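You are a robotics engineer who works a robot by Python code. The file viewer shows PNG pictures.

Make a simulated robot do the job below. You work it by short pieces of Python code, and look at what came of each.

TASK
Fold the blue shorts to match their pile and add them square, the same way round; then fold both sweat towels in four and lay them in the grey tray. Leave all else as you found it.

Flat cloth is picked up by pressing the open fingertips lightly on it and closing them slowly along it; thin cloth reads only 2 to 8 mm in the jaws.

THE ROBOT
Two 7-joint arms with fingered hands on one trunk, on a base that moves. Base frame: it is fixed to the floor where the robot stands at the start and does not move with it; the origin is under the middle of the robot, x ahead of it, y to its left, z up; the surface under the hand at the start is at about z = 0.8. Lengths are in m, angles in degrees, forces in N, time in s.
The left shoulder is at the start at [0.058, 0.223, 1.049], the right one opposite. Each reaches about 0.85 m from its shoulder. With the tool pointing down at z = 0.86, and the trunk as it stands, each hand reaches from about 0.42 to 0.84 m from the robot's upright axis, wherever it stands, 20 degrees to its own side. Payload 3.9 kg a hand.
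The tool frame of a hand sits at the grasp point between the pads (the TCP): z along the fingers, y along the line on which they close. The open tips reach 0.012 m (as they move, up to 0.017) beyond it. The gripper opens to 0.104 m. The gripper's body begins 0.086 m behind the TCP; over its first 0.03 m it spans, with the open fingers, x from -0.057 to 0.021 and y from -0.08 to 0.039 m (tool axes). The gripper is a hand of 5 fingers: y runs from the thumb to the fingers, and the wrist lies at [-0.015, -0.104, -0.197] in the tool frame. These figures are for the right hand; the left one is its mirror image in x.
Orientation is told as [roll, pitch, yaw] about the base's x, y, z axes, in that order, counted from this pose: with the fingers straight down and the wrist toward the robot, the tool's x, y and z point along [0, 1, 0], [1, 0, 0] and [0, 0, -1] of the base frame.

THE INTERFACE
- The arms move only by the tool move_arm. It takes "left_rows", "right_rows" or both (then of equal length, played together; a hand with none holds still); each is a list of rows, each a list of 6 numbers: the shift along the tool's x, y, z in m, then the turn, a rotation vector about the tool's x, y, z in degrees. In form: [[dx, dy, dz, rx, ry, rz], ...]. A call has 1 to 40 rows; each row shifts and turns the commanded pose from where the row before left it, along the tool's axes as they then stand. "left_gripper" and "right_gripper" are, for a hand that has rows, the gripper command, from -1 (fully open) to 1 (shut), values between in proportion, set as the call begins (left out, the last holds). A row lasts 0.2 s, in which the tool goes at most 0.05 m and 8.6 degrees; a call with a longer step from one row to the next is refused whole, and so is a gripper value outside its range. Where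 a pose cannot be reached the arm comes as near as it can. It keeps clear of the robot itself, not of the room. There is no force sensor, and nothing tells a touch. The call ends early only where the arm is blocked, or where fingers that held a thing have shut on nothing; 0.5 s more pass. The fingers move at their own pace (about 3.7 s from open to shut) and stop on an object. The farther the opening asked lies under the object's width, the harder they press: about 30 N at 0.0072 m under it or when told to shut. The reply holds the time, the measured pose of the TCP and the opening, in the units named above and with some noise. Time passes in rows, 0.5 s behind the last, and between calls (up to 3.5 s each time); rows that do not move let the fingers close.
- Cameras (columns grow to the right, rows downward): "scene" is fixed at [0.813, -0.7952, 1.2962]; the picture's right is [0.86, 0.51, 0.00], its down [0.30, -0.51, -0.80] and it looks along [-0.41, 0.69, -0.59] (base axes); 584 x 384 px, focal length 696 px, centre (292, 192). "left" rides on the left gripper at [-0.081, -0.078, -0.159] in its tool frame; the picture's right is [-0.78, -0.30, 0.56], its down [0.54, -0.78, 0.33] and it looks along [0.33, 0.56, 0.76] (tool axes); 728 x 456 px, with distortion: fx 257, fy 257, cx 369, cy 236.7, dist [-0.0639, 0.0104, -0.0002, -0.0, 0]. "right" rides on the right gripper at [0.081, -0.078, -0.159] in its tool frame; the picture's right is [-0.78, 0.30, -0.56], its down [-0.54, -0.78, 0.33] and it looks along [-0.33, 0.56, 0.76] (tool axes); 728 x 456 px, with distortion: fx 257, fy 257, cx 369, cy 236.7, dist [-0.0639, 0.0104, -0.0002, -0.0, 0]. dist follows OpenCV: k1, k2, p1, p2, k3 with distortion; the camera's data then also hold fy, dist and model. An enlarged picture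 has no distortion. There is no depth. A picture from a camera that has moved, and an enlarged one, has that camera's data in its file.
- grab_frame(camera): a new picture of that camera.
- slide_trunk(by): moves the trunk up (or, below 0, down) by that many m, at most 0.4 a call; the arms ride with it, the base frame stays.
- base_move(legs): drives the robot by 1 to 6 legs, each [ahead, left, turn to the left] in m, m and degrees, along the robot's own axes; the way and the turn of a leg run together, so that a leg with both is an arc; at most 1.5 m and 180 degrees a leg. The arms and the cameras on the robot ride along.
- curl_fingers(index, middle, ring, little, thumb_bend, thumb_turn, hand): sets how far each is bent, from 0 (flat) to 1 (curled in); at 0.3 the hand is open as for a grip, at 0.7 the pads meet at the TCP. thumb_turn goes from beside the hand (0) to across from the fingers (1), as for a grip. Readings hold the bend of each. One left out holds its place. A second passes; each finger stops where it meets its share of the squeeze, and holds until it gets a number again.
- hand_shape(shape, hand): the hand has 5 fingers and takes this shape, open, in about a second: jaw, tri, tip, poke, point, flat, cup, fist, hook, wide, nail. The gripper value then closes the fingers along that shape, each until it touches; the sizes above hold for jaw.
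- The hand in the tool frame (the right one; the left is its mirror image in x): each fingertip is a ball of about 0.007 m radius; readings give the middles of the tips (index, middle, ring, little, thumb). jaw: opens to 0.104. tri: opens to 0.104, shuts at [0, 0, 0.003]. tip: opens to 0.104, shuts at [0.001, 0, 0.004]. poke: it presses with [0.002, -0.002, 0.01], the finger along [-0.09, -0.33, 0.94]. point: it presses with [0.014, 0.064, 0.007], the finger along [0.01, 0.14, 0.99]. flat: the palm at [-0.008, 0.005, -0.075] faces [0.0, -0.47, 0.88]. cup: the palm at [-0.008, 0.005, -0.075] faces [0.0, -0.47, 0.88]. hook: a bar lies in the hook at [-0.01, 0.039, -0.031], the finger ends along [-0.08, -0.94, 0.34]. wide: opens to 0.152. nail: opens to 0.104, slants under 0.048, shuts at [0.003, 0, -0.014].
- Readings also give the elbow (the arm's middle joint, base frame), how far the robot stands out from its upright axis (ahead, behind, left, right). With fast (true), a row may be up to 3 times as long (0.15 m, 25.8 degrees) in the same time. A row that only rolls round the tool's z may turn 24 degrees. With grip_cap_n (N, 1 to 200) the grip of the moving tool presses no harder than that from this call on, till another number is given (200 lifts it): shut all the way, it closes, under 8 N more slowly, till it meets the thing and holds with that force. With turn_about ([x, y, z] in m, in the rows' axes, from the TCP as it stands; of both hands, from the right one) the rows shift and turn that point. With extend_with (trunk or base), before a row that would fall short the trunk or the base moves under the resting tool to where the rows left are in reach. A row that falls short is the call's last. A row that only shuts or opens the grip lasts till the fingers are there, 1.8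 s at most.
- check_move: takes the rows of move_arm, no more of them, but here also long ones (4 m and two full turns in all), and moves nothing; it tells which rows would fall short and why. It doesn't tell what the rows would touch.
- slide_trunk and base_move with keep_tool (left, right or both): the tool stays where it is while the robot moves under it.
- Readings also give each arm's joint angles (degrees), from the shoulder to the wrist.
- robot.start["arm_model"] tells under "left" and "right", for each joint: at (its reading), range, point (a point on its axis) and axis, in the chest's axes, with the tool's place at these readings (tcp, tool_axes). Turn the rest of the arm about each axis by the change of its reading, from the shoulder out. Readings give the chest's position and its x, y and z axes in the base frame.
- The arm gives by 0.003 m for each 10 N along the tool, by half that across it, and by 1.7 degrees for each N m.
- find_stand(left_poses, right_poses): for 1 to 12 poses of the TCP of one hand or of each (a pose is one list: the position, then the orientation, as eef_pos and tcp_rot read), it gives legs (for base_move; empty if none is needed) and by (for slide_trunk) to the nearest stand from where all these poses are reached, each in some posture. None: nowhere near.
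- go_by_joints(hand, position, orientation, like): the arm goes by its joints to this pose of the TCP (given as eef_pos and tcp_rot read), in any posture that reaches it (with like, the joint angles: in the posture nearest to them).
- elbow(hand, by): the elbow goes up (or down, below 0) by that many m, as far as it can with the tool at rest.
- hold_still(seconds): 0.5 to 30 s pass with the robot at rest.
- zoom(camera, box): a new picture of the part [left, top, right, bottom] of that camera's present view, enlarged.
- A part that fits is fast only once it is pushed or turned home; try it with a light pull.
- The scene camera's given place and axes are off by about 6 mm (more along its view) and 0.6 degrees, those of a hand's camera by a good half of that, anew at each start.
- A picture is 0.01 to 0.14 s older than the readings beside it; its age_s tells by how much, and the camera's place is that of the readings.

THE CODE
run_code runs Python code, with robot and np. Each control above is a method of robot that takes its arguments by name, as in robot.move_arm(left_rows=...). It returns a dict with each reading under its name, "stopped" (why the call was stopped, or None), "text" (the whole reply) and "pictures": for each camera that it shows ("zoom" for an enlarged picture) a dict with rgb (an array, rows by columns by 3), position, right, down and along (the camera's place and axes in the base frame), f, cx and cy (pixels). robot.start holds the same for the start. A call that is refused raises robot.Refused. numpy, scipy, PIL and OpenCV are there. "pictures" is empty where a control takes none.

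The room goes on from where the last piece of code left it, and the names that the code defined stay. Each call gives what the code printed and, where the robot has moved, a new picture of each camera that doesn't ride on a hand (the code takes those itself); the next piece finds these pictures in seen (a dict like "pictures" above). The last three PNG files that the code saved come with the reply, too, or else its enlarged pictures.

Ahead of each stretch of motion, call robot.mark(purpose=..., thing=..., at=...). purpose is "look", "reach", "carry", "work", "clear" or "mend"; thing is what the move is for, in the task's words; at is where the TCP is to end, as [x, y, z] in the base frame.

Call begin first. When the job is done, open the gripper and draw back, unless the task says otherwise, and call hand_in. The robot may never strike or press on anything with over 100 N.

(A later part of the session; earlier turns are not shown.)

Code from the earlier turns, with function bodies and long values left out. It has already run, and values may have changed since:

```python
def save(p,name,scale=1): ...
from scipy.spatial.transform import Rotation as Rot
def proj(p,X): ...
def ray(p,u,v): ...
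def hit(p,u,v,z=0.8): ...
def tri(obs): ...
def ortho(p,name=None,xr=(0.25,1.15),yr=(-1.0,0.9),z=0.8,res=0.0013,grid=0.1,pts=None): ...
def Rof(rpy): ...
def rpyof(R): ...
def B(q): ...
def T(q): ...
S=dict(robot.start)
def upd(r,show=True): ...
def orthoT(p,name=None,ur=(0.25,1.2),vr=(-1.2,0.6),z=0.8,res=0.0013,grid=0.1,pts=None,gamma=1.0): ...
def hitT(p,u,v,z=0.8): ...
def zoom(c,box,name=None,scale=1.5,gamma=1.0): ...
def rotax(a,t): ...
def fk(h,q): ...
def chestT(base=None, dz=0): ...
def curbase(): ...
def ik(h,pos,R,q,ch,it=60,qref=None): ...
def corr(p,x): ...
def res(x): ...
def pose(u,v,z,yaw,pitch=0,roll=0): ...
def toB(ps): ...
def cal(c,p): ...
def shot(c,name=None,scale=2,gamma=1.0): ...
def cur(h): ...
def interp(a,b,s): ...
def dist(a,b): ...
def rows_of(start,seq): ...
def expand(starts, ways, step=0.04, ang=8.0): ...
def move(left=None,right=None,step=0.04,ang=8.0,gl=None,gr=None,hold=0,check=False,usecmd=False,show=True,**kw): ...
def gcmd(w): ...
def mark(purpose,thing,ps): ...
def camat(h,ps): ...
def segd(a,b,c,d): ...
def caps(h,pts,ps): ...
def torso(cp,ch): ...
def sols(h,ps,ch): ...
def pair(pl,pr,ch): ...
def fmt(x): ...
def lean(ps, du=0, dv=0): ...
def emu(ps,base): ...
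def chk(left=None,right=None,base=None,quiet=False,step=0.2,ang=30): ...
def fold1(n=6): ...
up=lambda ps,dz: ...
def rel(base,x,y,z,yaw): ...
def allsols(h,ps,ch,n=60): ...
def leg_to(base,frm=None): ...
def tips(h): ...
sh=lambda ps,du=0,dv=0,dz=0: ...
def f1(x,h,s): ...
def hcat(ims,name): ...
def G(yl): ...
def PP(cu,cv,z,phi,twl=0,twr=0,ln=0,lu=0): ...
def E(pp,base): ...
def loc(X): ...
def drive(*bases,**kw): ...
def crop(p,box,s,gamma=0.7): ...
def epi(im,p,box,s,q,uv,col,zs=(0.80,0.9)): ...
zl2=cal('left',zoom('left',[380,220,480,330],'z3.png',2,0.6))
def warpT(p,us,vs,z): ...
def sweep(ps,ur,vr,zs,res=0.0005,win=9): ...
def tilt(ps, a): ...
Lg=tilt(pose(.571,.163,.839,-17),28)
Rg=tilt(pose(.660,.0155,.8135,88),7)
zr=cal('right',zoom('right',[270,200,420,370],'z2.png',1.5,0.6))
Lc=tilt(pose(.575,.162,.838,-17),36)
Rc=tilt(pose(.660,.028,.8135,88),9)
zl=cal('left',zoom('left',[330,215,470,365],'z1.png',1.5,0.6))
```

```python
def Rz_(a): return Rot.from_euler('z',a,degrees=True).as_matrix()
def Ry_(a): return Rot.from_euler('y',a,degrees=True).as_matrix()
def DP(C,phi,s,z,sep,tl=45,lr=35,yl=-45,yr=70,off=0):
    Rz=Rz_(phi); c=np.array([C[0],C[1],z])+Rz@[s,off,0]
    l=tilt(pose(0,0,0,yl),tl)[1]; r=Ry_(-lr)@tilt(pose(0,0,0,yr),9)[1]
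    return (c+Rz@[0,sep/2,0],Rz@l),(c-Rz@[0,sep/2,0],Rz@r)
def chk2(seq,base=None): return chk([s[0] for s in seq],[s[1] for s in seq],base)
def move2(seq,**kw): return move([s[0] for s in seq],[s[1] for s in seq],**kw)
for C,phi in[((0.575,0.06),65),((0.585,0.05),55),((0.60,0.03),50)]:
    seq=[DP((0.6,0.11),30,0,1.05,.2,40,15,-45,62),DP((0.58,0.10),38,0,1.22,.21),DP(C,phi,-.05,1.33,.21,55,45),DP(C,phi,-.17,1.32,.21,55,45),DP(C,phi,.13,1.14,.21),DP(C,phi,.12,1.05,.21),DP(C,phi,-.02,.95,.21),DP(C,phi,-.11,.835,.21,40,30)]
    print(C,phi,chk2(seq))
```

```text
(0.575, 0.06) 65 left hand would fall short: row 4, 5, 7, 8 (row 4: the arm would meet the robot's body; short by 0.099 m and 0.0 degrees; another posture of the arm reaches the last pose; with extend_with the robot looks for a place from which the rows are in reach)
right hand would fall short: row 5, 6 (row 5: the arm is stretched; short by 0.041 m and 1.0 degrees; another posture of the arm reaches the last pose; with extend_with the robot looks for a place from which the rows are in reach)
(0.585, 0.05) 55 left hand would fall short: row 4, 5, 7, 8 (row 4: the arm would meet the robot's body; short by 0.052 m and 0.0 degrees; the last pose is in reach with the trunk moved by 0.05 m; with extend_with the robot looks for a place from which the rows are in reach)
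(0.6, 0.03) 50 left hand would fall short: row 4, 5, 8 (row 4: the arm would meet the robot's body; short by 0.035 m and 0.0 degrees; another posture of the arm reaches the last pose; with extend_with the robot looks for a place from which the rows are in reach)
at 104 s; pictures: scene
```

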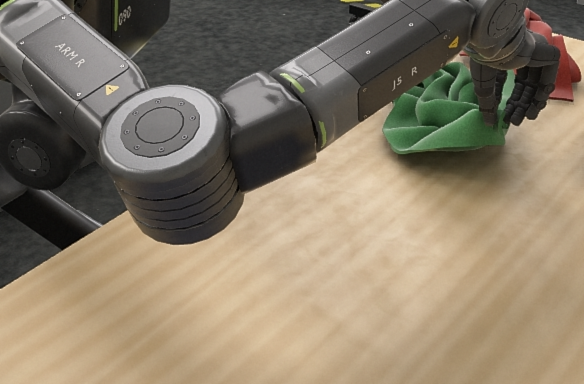

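```python
for C,phi in[((0.60,0.03),50),((0.59,0.05),55),((0.61,0.02),45)]:
  for yl,tl in[(-70,35),(-80,40)]:
    seq=[DP((0.6,0.11),30,0,1.05,.2,36,15,-50,62),DP((0.6,0.09),38,0,1.22,.21,tl,35,-60),DP(C,phi,-.05,1.33,.21,tl+10,45,yl),DP(C,phi,-.16,1.32,.21,tl+10,45,yl),DP(C,phi,.11,1.14,.21,tl,40,yl),DP(C,phi,.11,1.05,.21,tl,40,yl),DP(C,phi,-.02,.95,.21,tl,35,yl),DP(C,phi,-.11,.835,.21,tl,30,yl)]
    print(C,phi,yl,chk2(seq))
```

```text
(0.6, 0.03) 50 -70 every row is in reach
(0.6, 0.03) 50 -80 every row is in reach
(0.59, 0.05) 55 -70 left hand would fall short: row 8 (row 8: joint 4 at its end (1 is at the shoulder); short by 0.086 m and 0.0 degrees; the last pose is in reach with the trunk moved by 0.05 m; with extend_with the robot looks for a place from which the rows are in reach)
(0.59, 0.05) 55 -80 every row is in reach
(0.61, 0.02) 45 -70 every row is in reach
(0.61, 0.02) 45 -80 every row is in reach
at 104 s; pictures: scene
```

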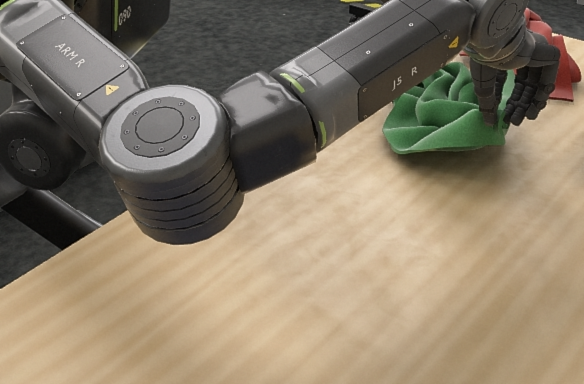

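```python
def Rx_(a): return Rot.from_euler('x',a,degrees=True).as_matrix()
def DP(C,phi,s,z,sep,tl=35,lr=35,yl=-55,yr=70,rl=20,off=0,rr=0):
    Rz=Rz_(phi); c=np.array([C[0],C[1],z])+Rz@[s,off,0]
    l=Rx_(-rl)@tilt(pose(0,0,0,yl),tl)[1]; r=Rx_(rr)@Ry_(-lr)@tilt(pose(0,0,0,yr),9)[1]
    return (c+Rz@[0,sep/2,0],Rz@l),(c-Rz@[0,sep/2,0],Rz@r)
C=(0.59,0.01);PH=50
seq=[DP((0.605,0.105),31,0,1.05,.195,36,15,-48,62,8),DP((0.595,0.09),38,0,1.22,.205,38,35,-52,66,20),DP(C,PH,-.02,1.335,.208,42,45,-55,70,25)]
rest=[DP(C,PH,-.15,1.32,.21,42,45,rl=25),DP(C,PH,.11,1.14,.21),DP(C,PH,.11,1.05,.21),DP(C,PH,-.02,.95,.21),DP(C,PH,-.11,.84,.21,35,30,-60)]
t=chk2(seq+rest); print(t)
if t.startswith('every'):
    move2(seq,step=0.03,ang=5,usecmd=True)
    print(S['left_fingertips'],S['right_fingertips'])
    pl=shot('left','left.png',gamma=0.7); pr=shot('right','right.png',gamma=0.7)
```

```text
left hand would fall short: row 4, 7, 8 (row 4: the arm would meet the robot's body; short by 0.007 m and 0.0 degrees; another posture of the arm reaches the last pose; with extend_with the robot looks for a place from which the rows are in reach)
at 104 s; pictures: scene
```

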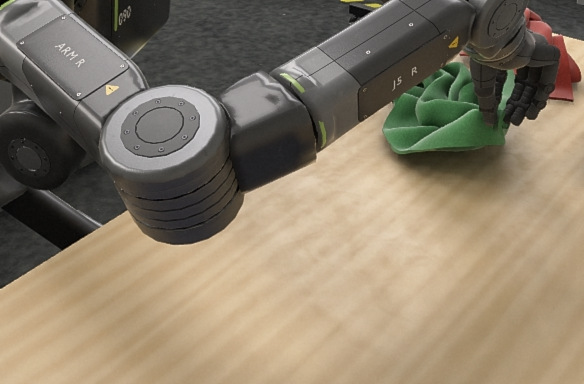

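```python
C=(0.595,0.015);PH=48
seq=[DP((0.605,0.105),31,0,1.05,.195,36,15,-50,62,5),DP((0.60,0.09),38,0,1.22,.205,38,35,-60,66,10),DP(C,PH,-.02,1.335,.208,40,45,-68,70,12)]
rest=[DP(C,PH,-.15,1.32,.21,38,45,-72,rl=10),DP(C,PH,.11,1.14,.21,35,40,-72,rl=10),DP(C,PH,.11,1.05,.21,35,40,-72,rl=10),DP(C,PH,-.02,.95,.21,35,35,-72,rl=5),DP(C,PH,-.11,.84,.21,33,30,-75,rl=0)]
t=chk2(seq+rest); print(t)
if t.startswith('every'):
    move2(seq,step=0.03,ang=5,usecmd=True)
    print(S['left_fingertips'],S['right_fingertips'])
    pl=shot('left','left.png',gamma=0.7); pr=shot('right','right.png',gamma=0.7)
```

```text
every row is in reach
t 108.3 stopped None base [0.0802, -0.1565, 16.9] trunk [-0.174, 0.218]
  left T [0.504  0.0697 1.336 ] [ -7.2 -50.7 -15. ] w 0.0 q [126.3, 40.3, -55.8, 104.4, 79.5, -55.9, 42.2] elb [0.18 0.35 1.18]
  right T [ 0.6573 -0.0699  1.335 ] [-45.1 -20.3 130.1] w 0.0 q [123.0, 32.2, -41.4, 59.1, 113.1, -87.5, -63.2] elb [ 0.54 -0.37  1.18]
   err left [-0.3 -0.1  1. ] mm 0.3 deg
   err right [-1.6 -0.4  0. ] mm 0.2 deg
[[-0.0059, 0.0054, 0.0054], [0.0082, 0.0049, 0.0055], [0.0276, -0.0002, 0.0001], [0.0425, 0.0023, -0.0118], [-0.0011, -0.0083, 0.0038]] [[0.0072, 0.0052, 0.0053], [-0.009, 0.0029, 0.0034], [-0.0261, -0.0018, -0.0001], [-0.0418, 0.0021, -0.012], [0.0021, -0.0081, 0.0039]]
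at 109 s; pictures: scene, left.png, right.png
```

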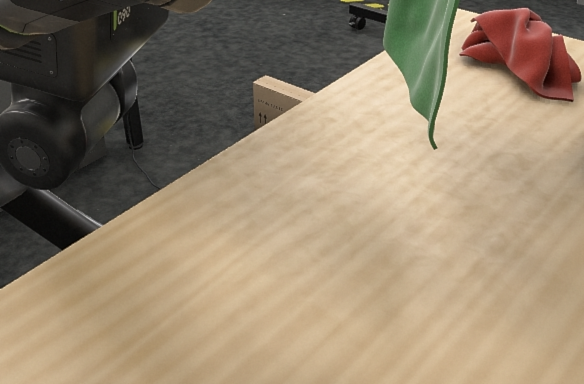

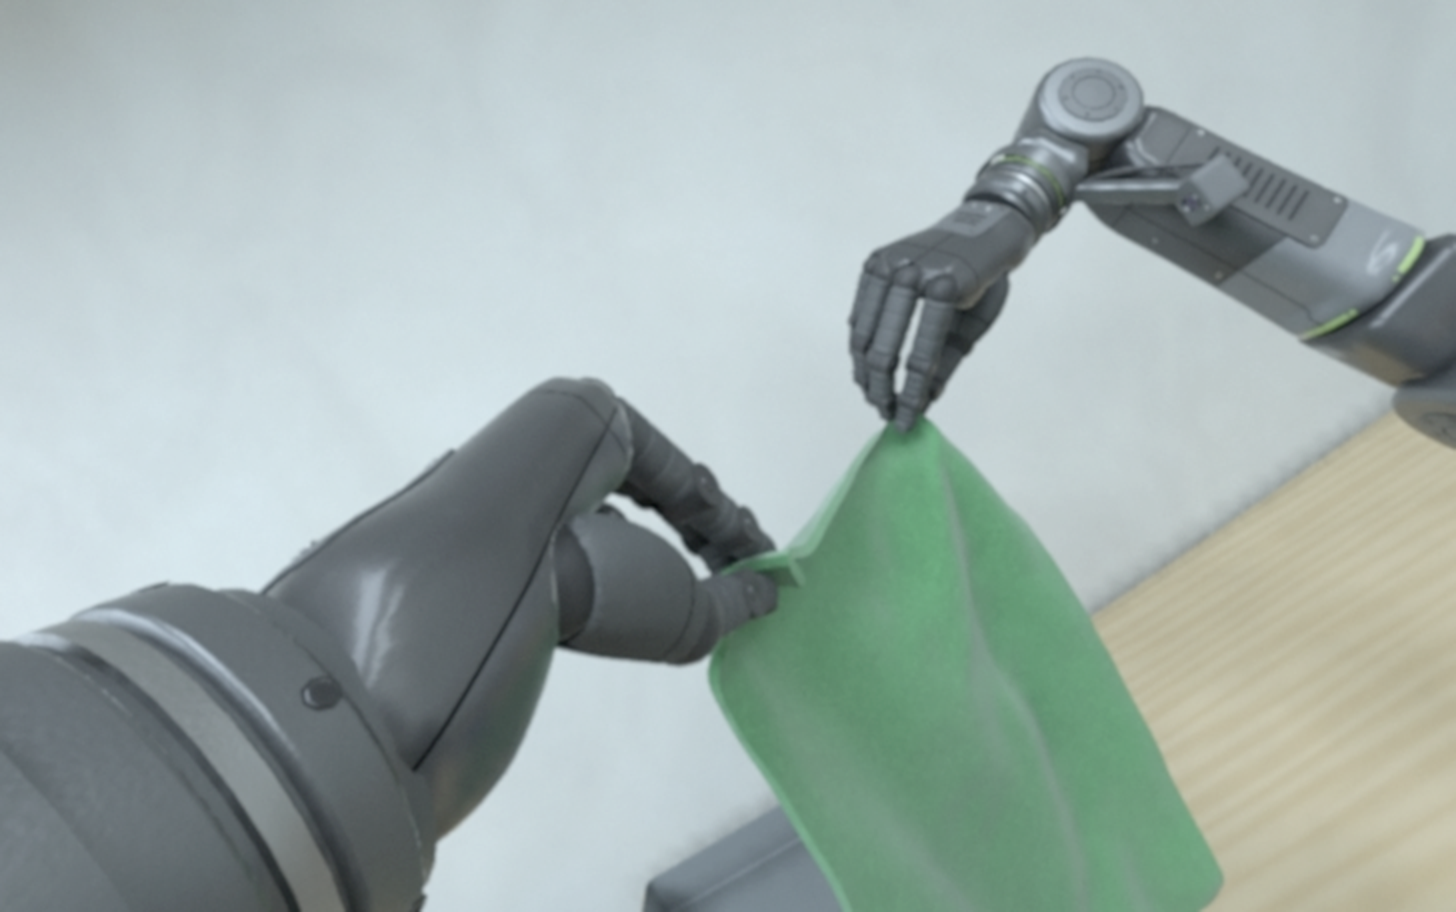

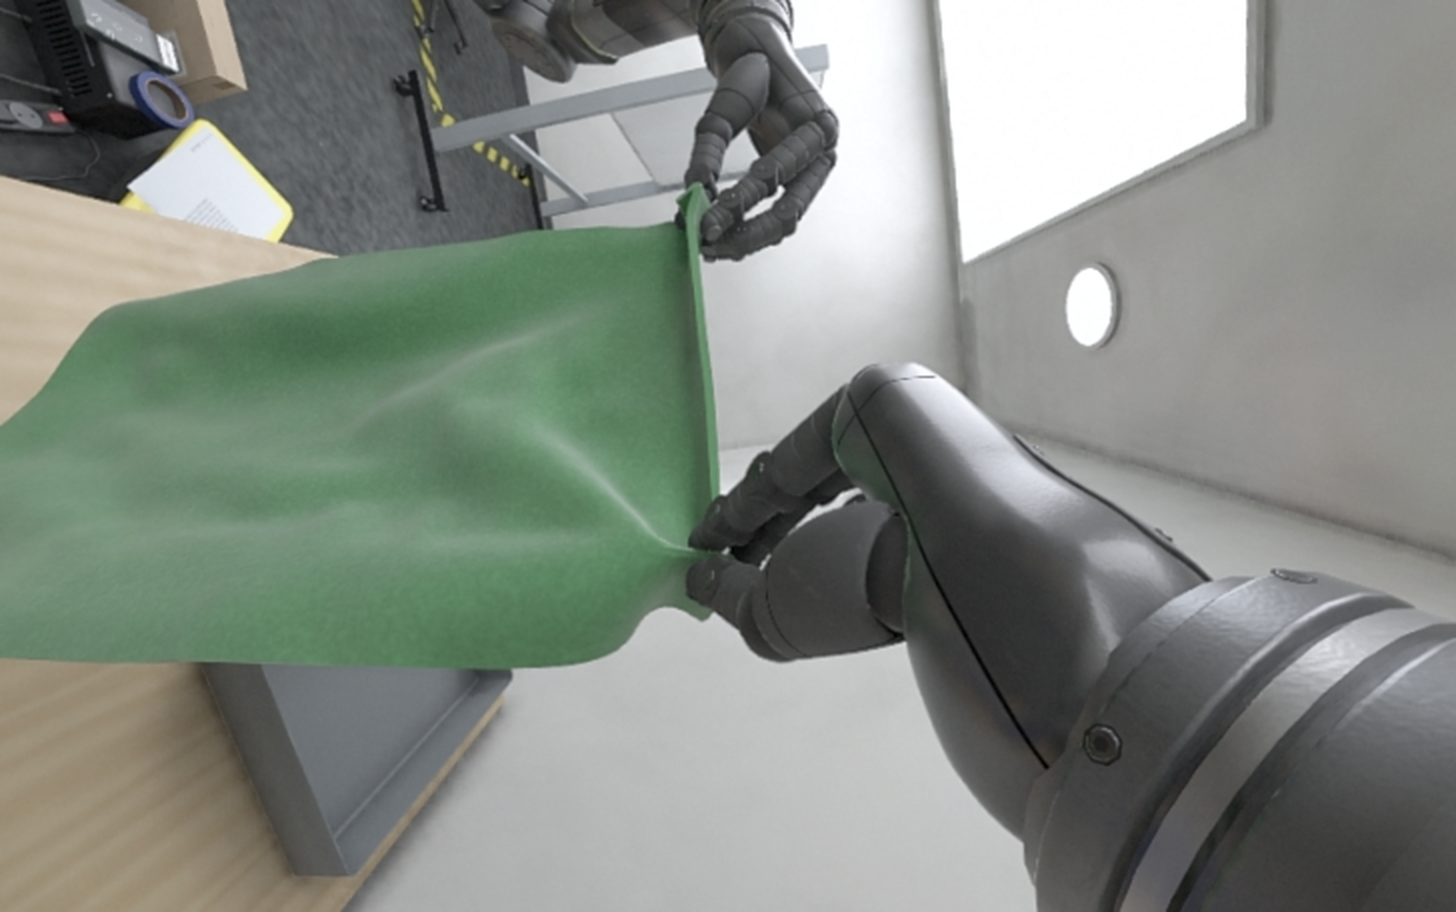

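```python
pl=shot('left','left.png',gamma=0.7); pr=shot('right','right.png',gamma=0.7); ps=shot('scene','scene.png',2)
for nm,obs in[('bottom right',[(pl,1222/2,880/2),(ps,436,148)]),('bottom left',[(pr,105/2,312/2),(ps,385,47)])]:
    X,e=tri(obs); print(nm,T(X).round(3),loc(T(X)),e)
```

```text
bottom right [ 0.641 -0.099  0.906] [-0.033 -0.113 -0.429] [array([-6.8, -2.9]), array([-7.4,  1.9])]
bottom left [0.481 0.061 0.922] [-0.021  0.113 -0.414] [array([2.6, 2. ]), array([-2.5,  0.4])]
at 112 s; pictures: left.png, right.png, scene.png
```

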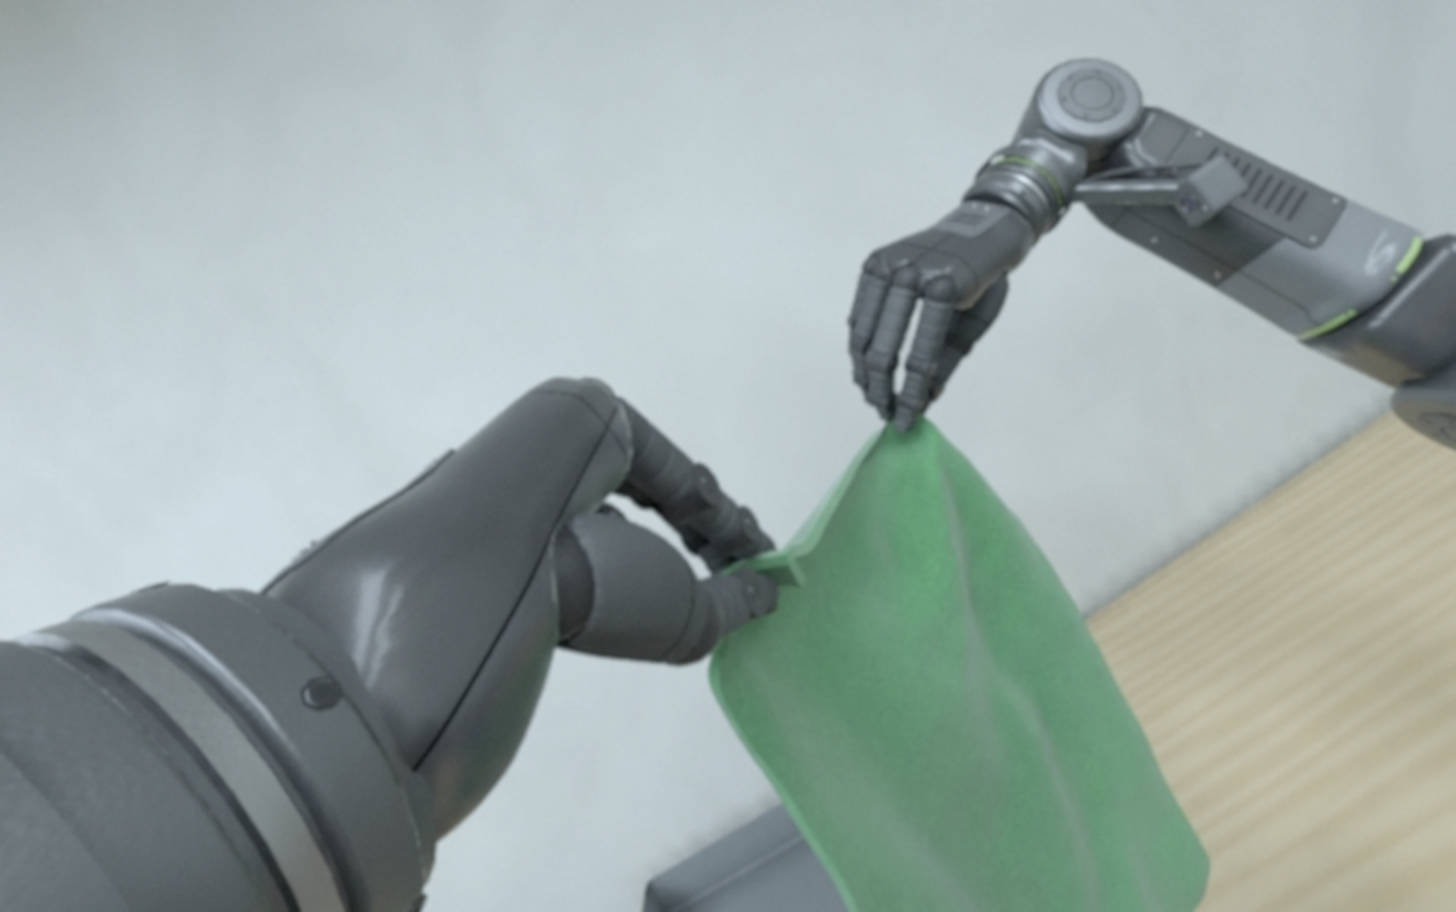

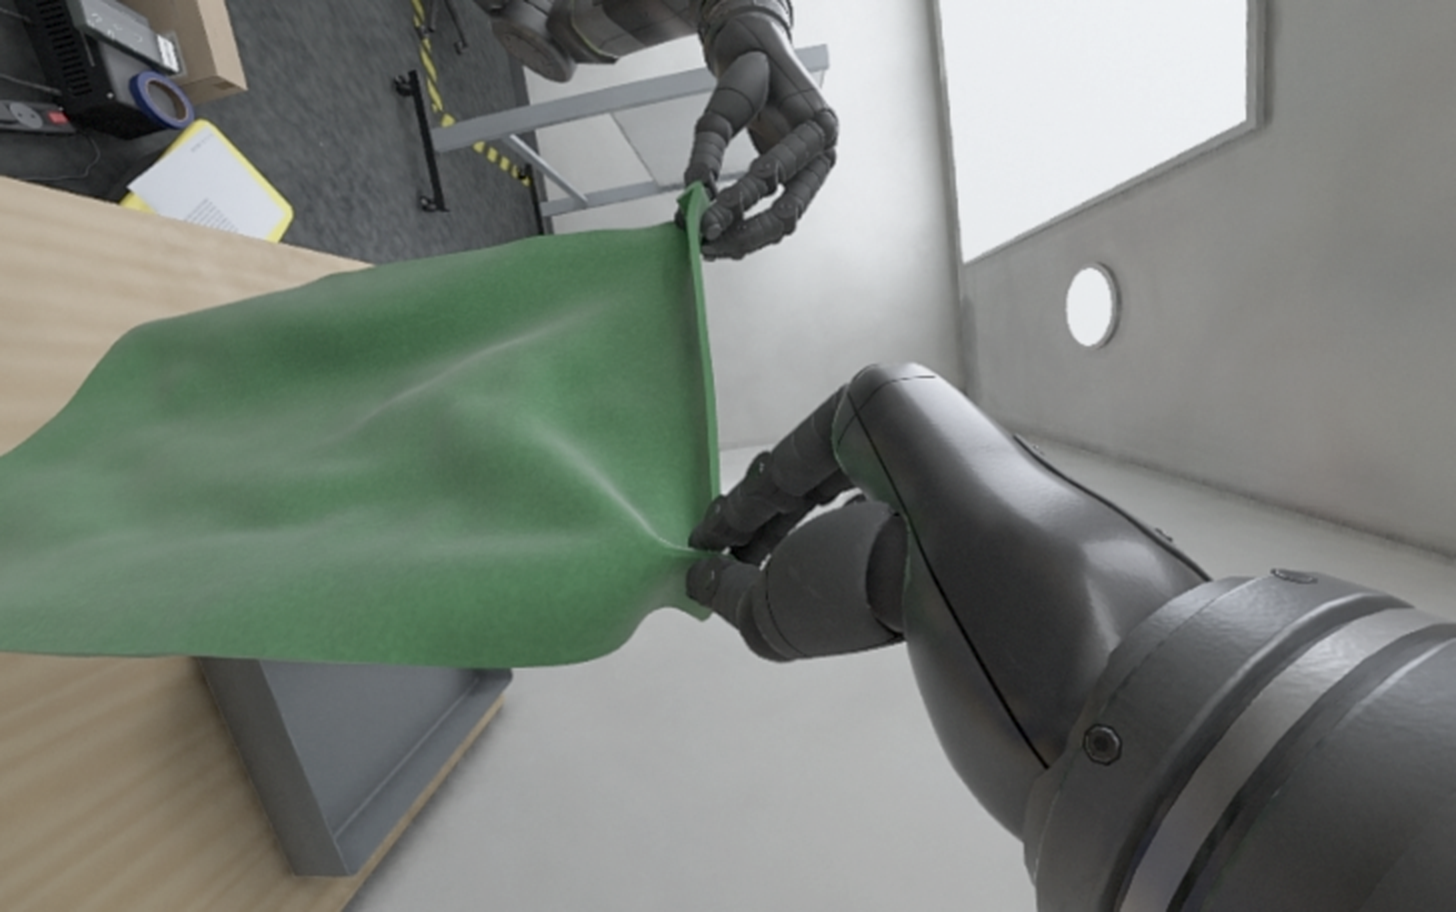

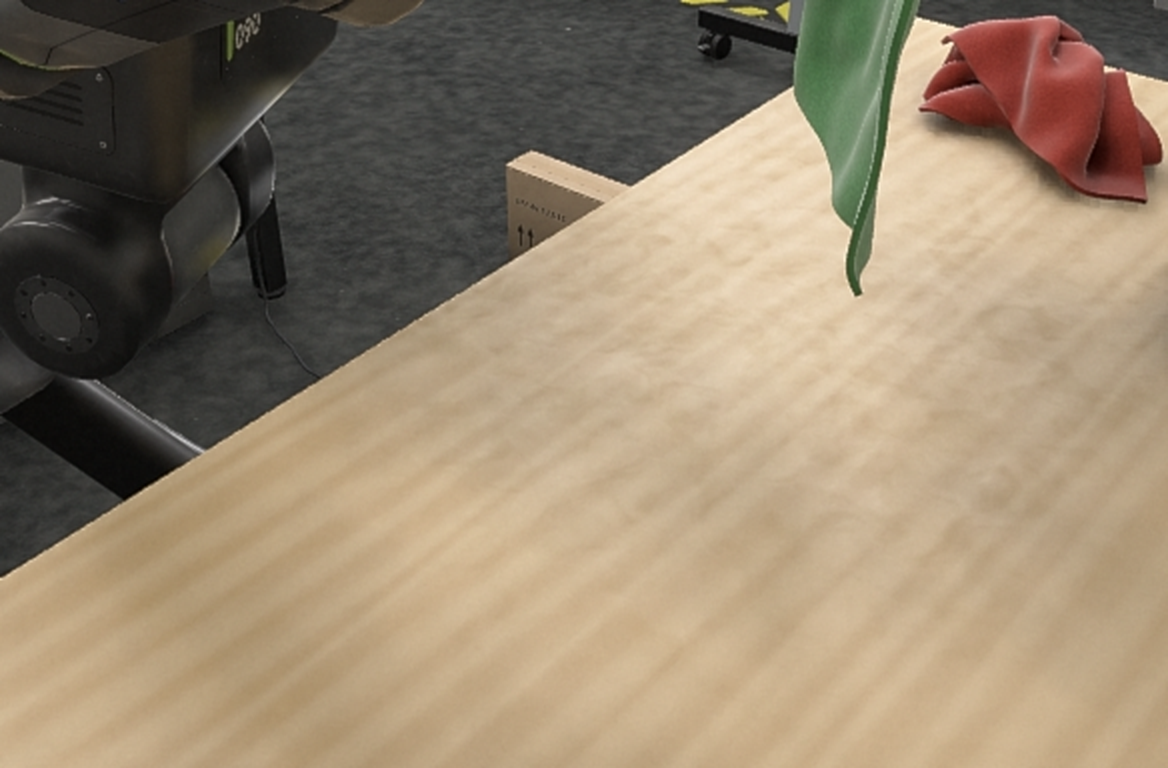

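```python
seq=[DP(C,PH,-.12,1.29,.21,38,45,-72,rl=10),DP(C,PH,-.155,1.245,.21,38,45,-72,rl=10),DP(C,PH,-.05,1.18,.21,38,45,-72,rl=10),DP(C,PH,.09,1.10,.21,35,42,-72,rl=10),DP(C,PH,.105,1.04,.21,35,40,-72,rl=10)]
t=chk2(seq); print(t)
if t.startswith('every'):
    move2(seq,step=[0.022,0.015,0.022,0.025,0.02],ang=5,usecmd=True)
    pl=shot('left','left.png',gamma=0.7); pr=shot('right','right.png',gamma=0.7); ps=shot('scene')
    orthoT(ps,'o.png',ur=(0.33,0.85),vr=(-0.3,0.35),z=0.803,res=0.0007,grid=0.05,gamma=0.8)
```

```text
every row is in reach
t 118.7 stopped None base [0.0802, -0.1565, 16.9] trunk [-0.174, 0.218]
  left T [0.5864 0.1628 1.0406] [ -4.6 -44.3 -21.2] w 0.0 q [93.9, 55.3, -71.5, 110.7, 77.6, -23.2, 17.1] elb [0.13 0.4  1.04]
  right T [0.742  0.0229 1.0395] [-40.1 -19.8 128.5] w 0.0 q [88.5, 33.9, -46.7, 71.7, 109.9, -66.6, -80.1] elb [ 0.57 -0.37  1.01]
   err left [-0.9 -0.5  0.6] mm 0.3 deg
   err right [-1.3  0.2 -0.5] mm 0.2 deg
at 119 s; pictures: scene, left.png, right.png, o.png
```

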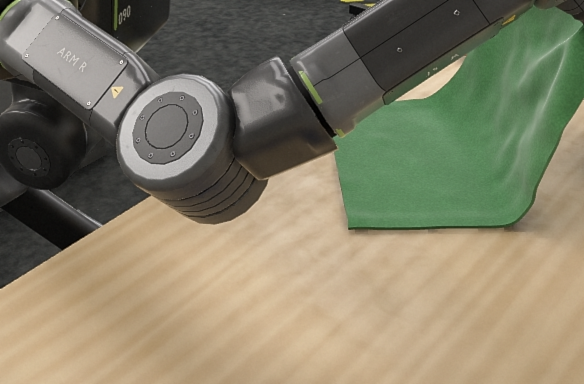

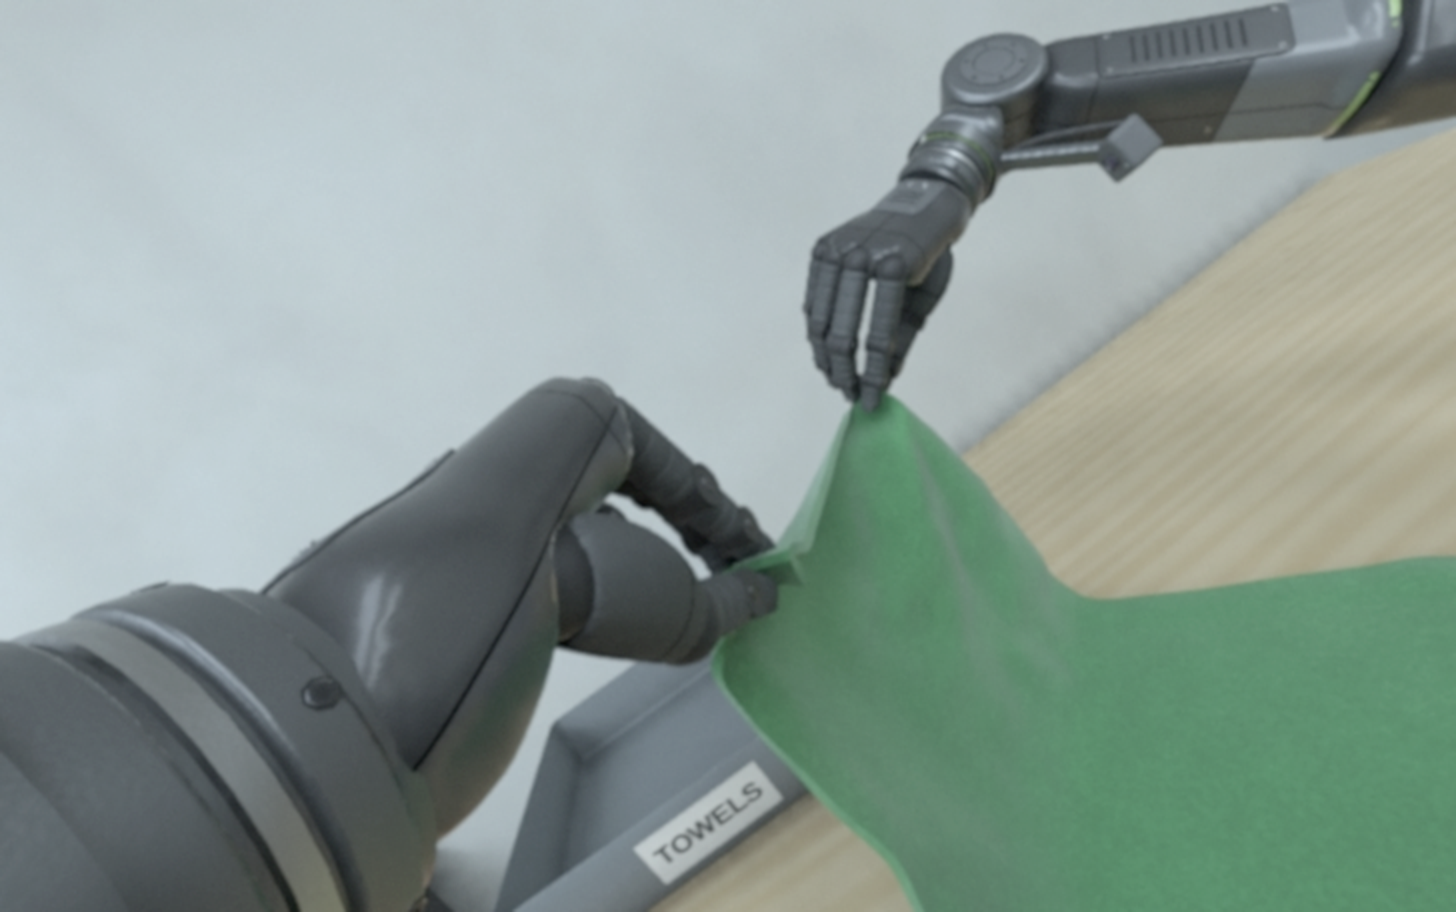

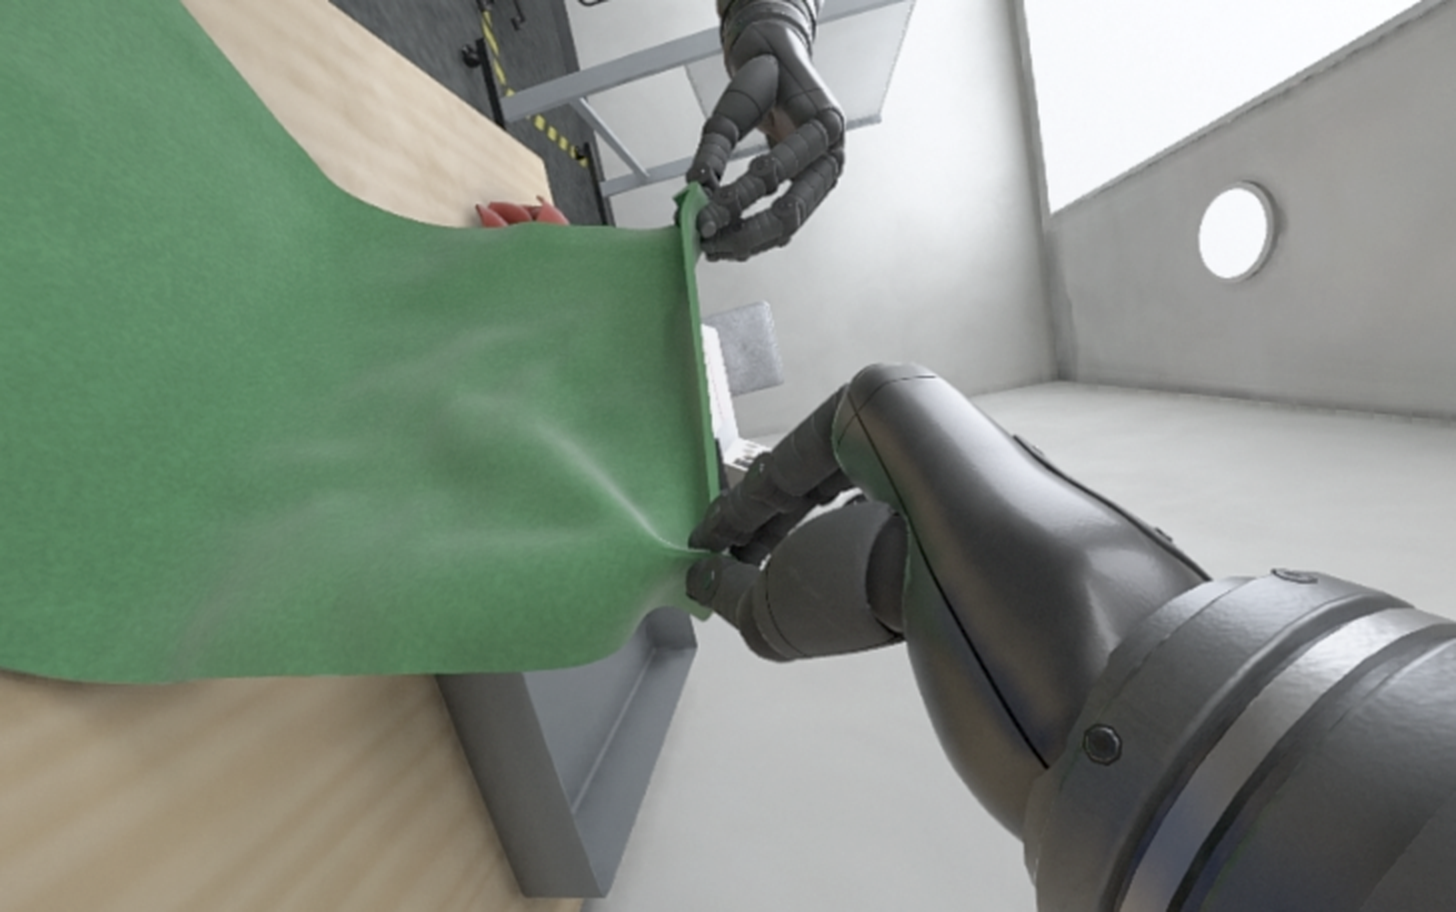

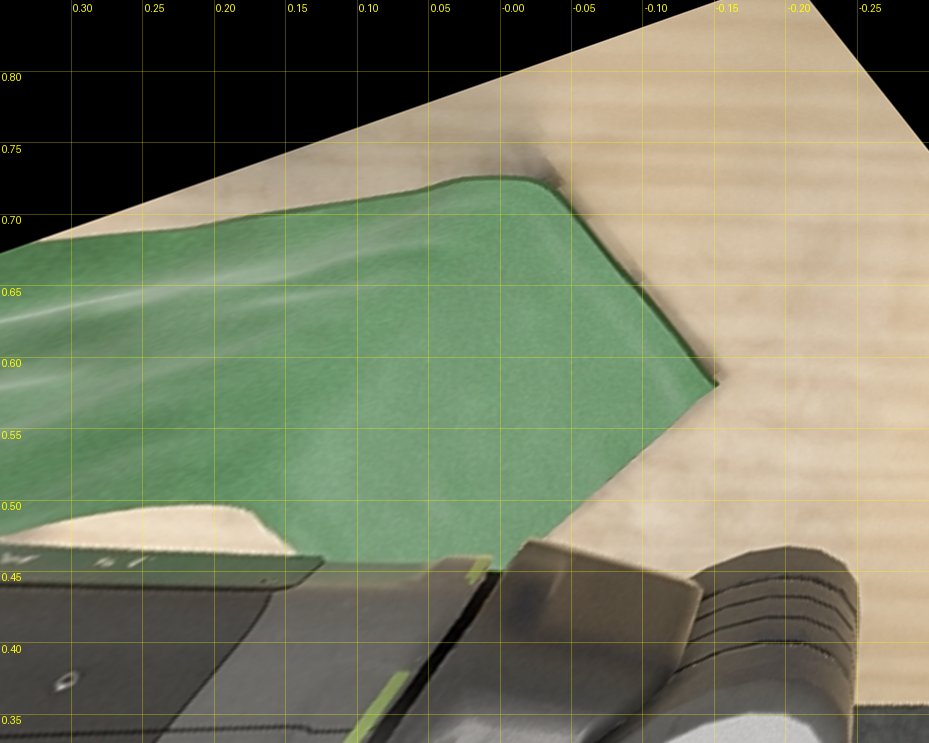

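```python
C2=(0.473,-0.021);PH2=40.5
seq=[DP(C2,44,.15,1.0,.21,35,38,-68,rl=8,off=-.025),DP(C2,PH2,.095,.945,.21,35,35,-66,rl=5,off=-.005),DP(C2,PH2,.045,.885,.21,33,32,-66,rl=2)]
rest=[DP(C2,PH2,.01,.838,.21,33,30,-67,rl=0)]
t=chk2(seq+rest); print(t)
if t.startswith('every'):
    mark('work','green towel',rest[0][1])
    move2(seq,step=0.02,ang=5,usecmd=True)
    pl=shot('left','left.png',gamma=0.7); pr=shot('right','right.png',gamma=0.7); ps=shot('scene')
    kw=dict(ur=(0.33,0.8),vr=(-0.22,0.28),z=0.803,res=0.001,grid=0.05,gamma=0.8,pts=[cur('left')[0],cur('right')[0]])
    hcat([orthoT(p,None,**kw) for p in(pl,pr,ps)],'o.png')
```

```text
left hand would fall short: row 4 (row 4: joint 4 at its end (1 is at the shoulder); short by 0.03 m and 1.0 degrees; the last pose is in reach with the trunk moved by 0.05 m; with extend_with the robot looks for a place from which the rows are in reach)
at 119 s; pictures: scene
```

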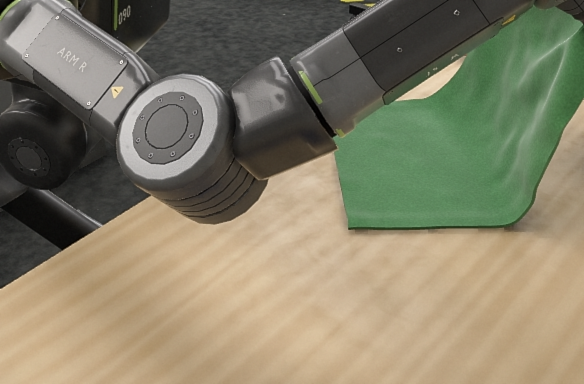

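```python
seq=[DP(C2,44,.15,1.0,.21,33,38,-72,rl=8,off=-.025),DP(C2,PH2,.095,.945,.21,30,35,-74,rl=4,off=-.005),DP(C2,PH2,.045,.885,.21,26,32,-77,rl=0)]
rest=[DP(C2,PH2,.005,.838,.21,22,30,-80,rl=0)]
t=chk2(seq+rest); print(t)
if t.startswith('every'):
    mark('work','green towel',rest[0][1])
    move2(seq,step=0.02,ang=5,usecmd=True)
    pl=shot('left','left.png',gamma=0.7); pr=shot('right','right.png',gamma=0.7); ps=shot('scene')
    kw=dict(ur=(0.33,0.8),vr=(-0.22,0.28),z=0.803,res=0.001,grid=0.05,gamma=0.8,pts=[cur('left')[0],cur('right')[0]])
    hcat([orthoT(p,None,**kw) for p in(pl,pr,ps)],'o.png')
```

```text
every row is in reach
t 122.2 stopped None base [0.0801, -0.1565, 16.9] trunk [-0.174, 0.218]
  left T [0.4375 0.0868 0.8859] [ -0.4 -26.2 -36.2] w 0.0 q [84.5, 66.1, -80.7, 135.7, 67.9, -28.9, 16.7] elb [0.07 0.4  1.01]
  right T [ 0.5747 -0.0728  0.8844] [-31.5 -18.1 118.2] w 0.0 q [62.3, 65.0, -52.2, 123.8, 97.0, -40.1, -53.8] elb [ 0.48 -0.54  0.97]
   err left [-1.5 -1.3  0.9] mm 0.4 deg
   err right [-0.7 -1.1 -0.6] mm 0.2 deg
at 122 s; pictures: scene, left.png, right.png, o.png
```

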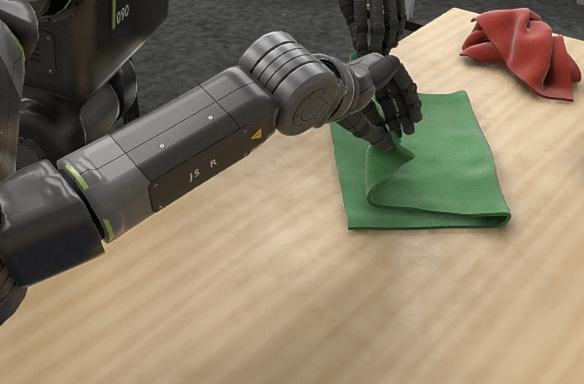

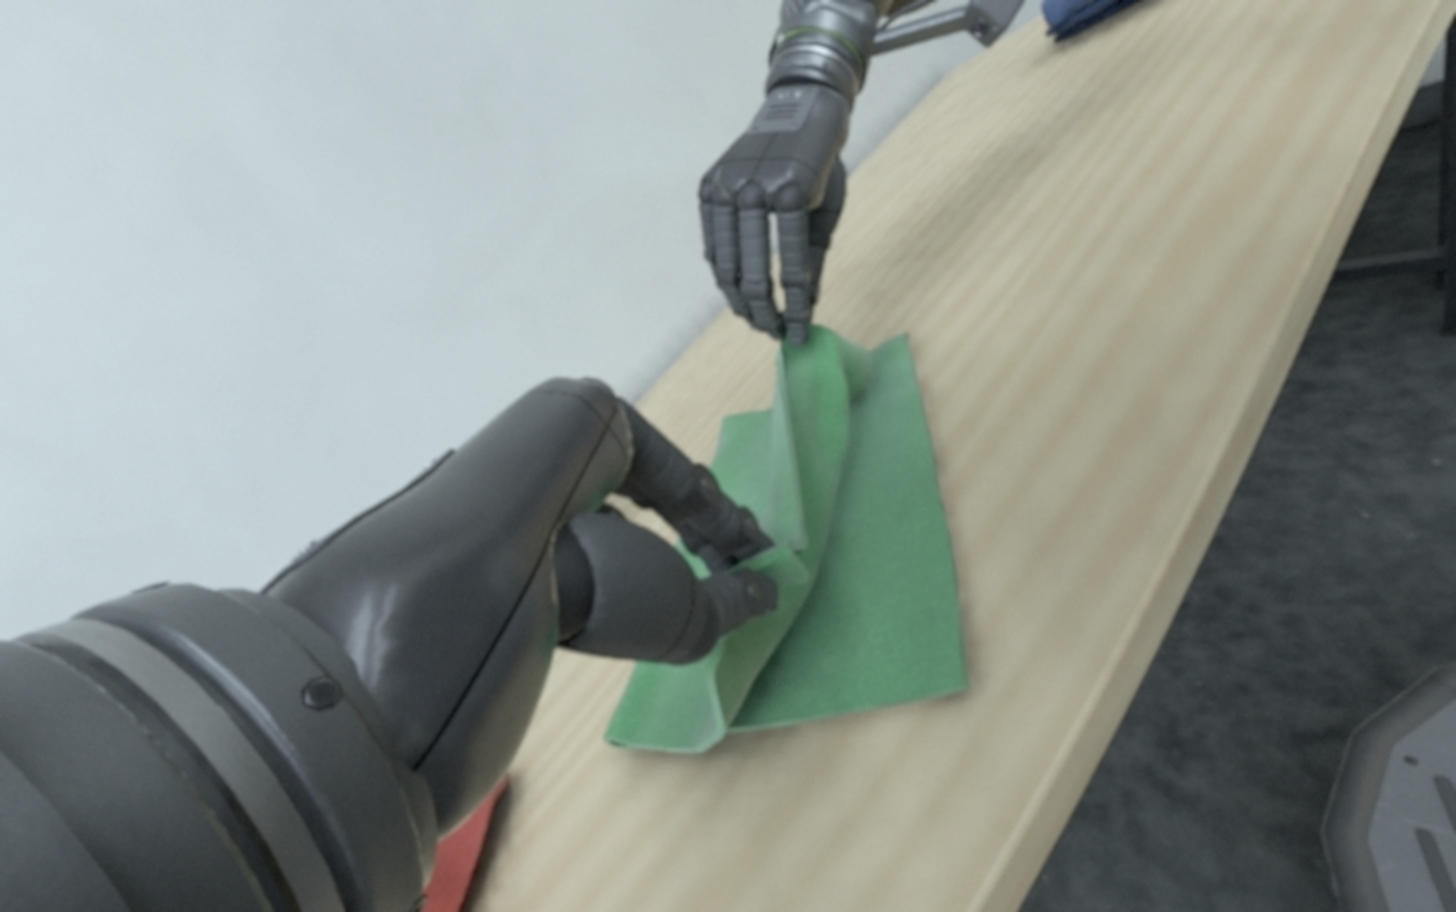

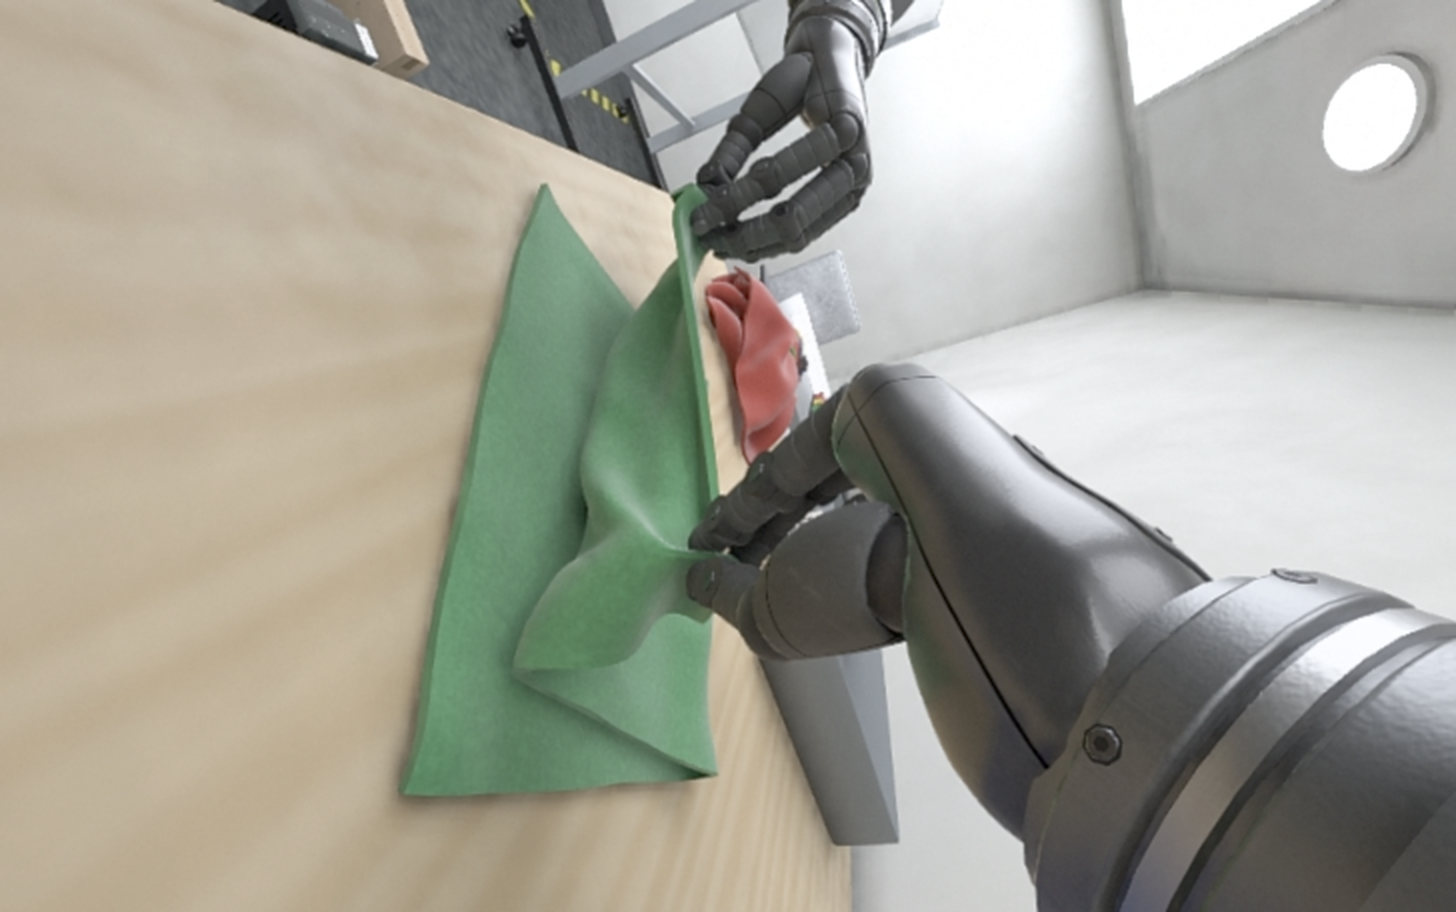

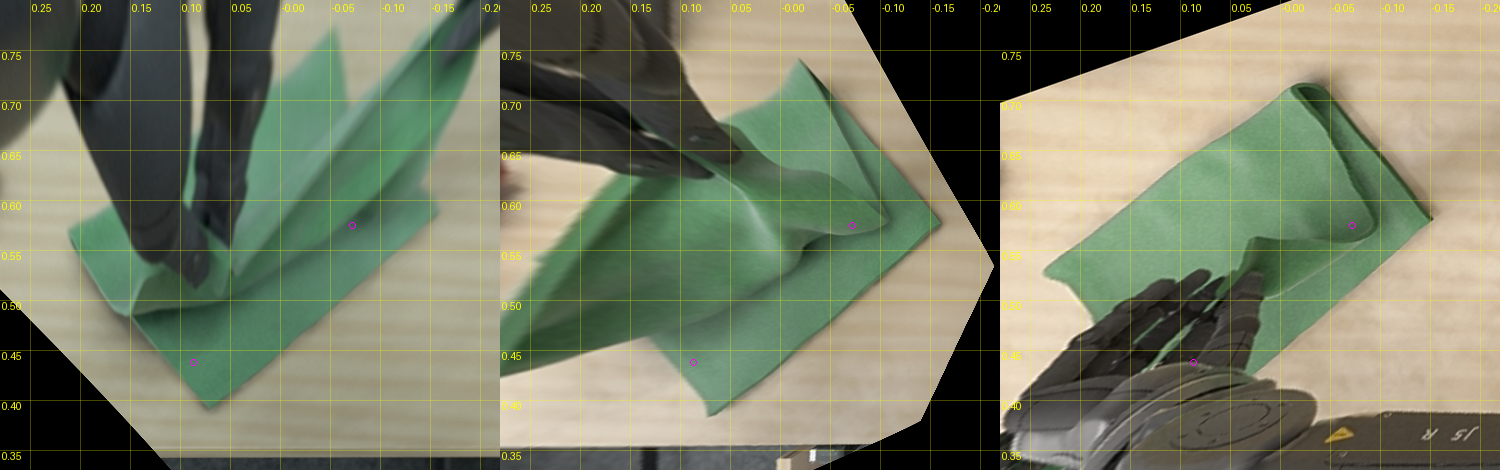

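```python
zs=cal('scene',zoom('scene',[325,80,525,240],'z1.png',2.4,0.7))
zr=cal('right',zoom('right',[185,240,400,410],'z2.png',2,0.7))
zl=cal('left',zoom('left',[290,240,500,390],'z3.png',2,0.7))
def locC(X,C=None,ph=None):
    C=C2 if C is None else C; ph=PH2 if ph is None else ph
    return (Rz_(-ph)@(np.asarray(X)-[C[0],C[1],0.8])).round(3)
for nm,obs in[('Qr',[(ps,349,228),(pr,403/2,793/2),(pl,906/2,335/2)]),('Ql',[(pr,545/2,185/2),(pl,966/2,688/2)]),('loop r',[(ps,511,217),(pr,715/2,773/2)]),('bend r',[(ps,368,200),(pr,515/2,668/2)]),('tip r',[(ps,413,157),(pr,708/2,620/2)]),('loop l',[(ps,465,92),(pl,606/2,740/2)])]:
    X,e=tri(obs); print(nm,T(X).round(3),locC(T(X)),np.round(e,0).tolist())
```

```text
Qr [ 0.581 -0.155  0.802] [-0.004 -0.172  0.002] [[-2.0, 2.0], [10.0, -3.0], [1.0, -0.0]]
Ql [0.388 0.07  0.805] [-0.006  0.124  0.005] [[2.0, 2.0], [4.0, 1.0]]
loop r [ 0.722 -0.034  0.814] [ 0.181 -0.172  0.014] [[-0.0, 1.0], [1.0, -1.0]]
bend r [ 0.576 -0.109  0.812] [ 0.021 -0.134  0.012] [[-2.0, 3.0], [6.0, -3.0]]
tip r [ 0.604 -0.059  0.86 ] [ 0.075 -0.114  0.06 ] [[-0.0, 1.0], [2.0, -1.0]]
loop l [0.544 0.204 0.818] [0.2   0.125 0.018] [[-0.0, 1.0], [-1.0, -0.0]]
at 122 s; pictures: z1.png, z2.png, z3.png
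```

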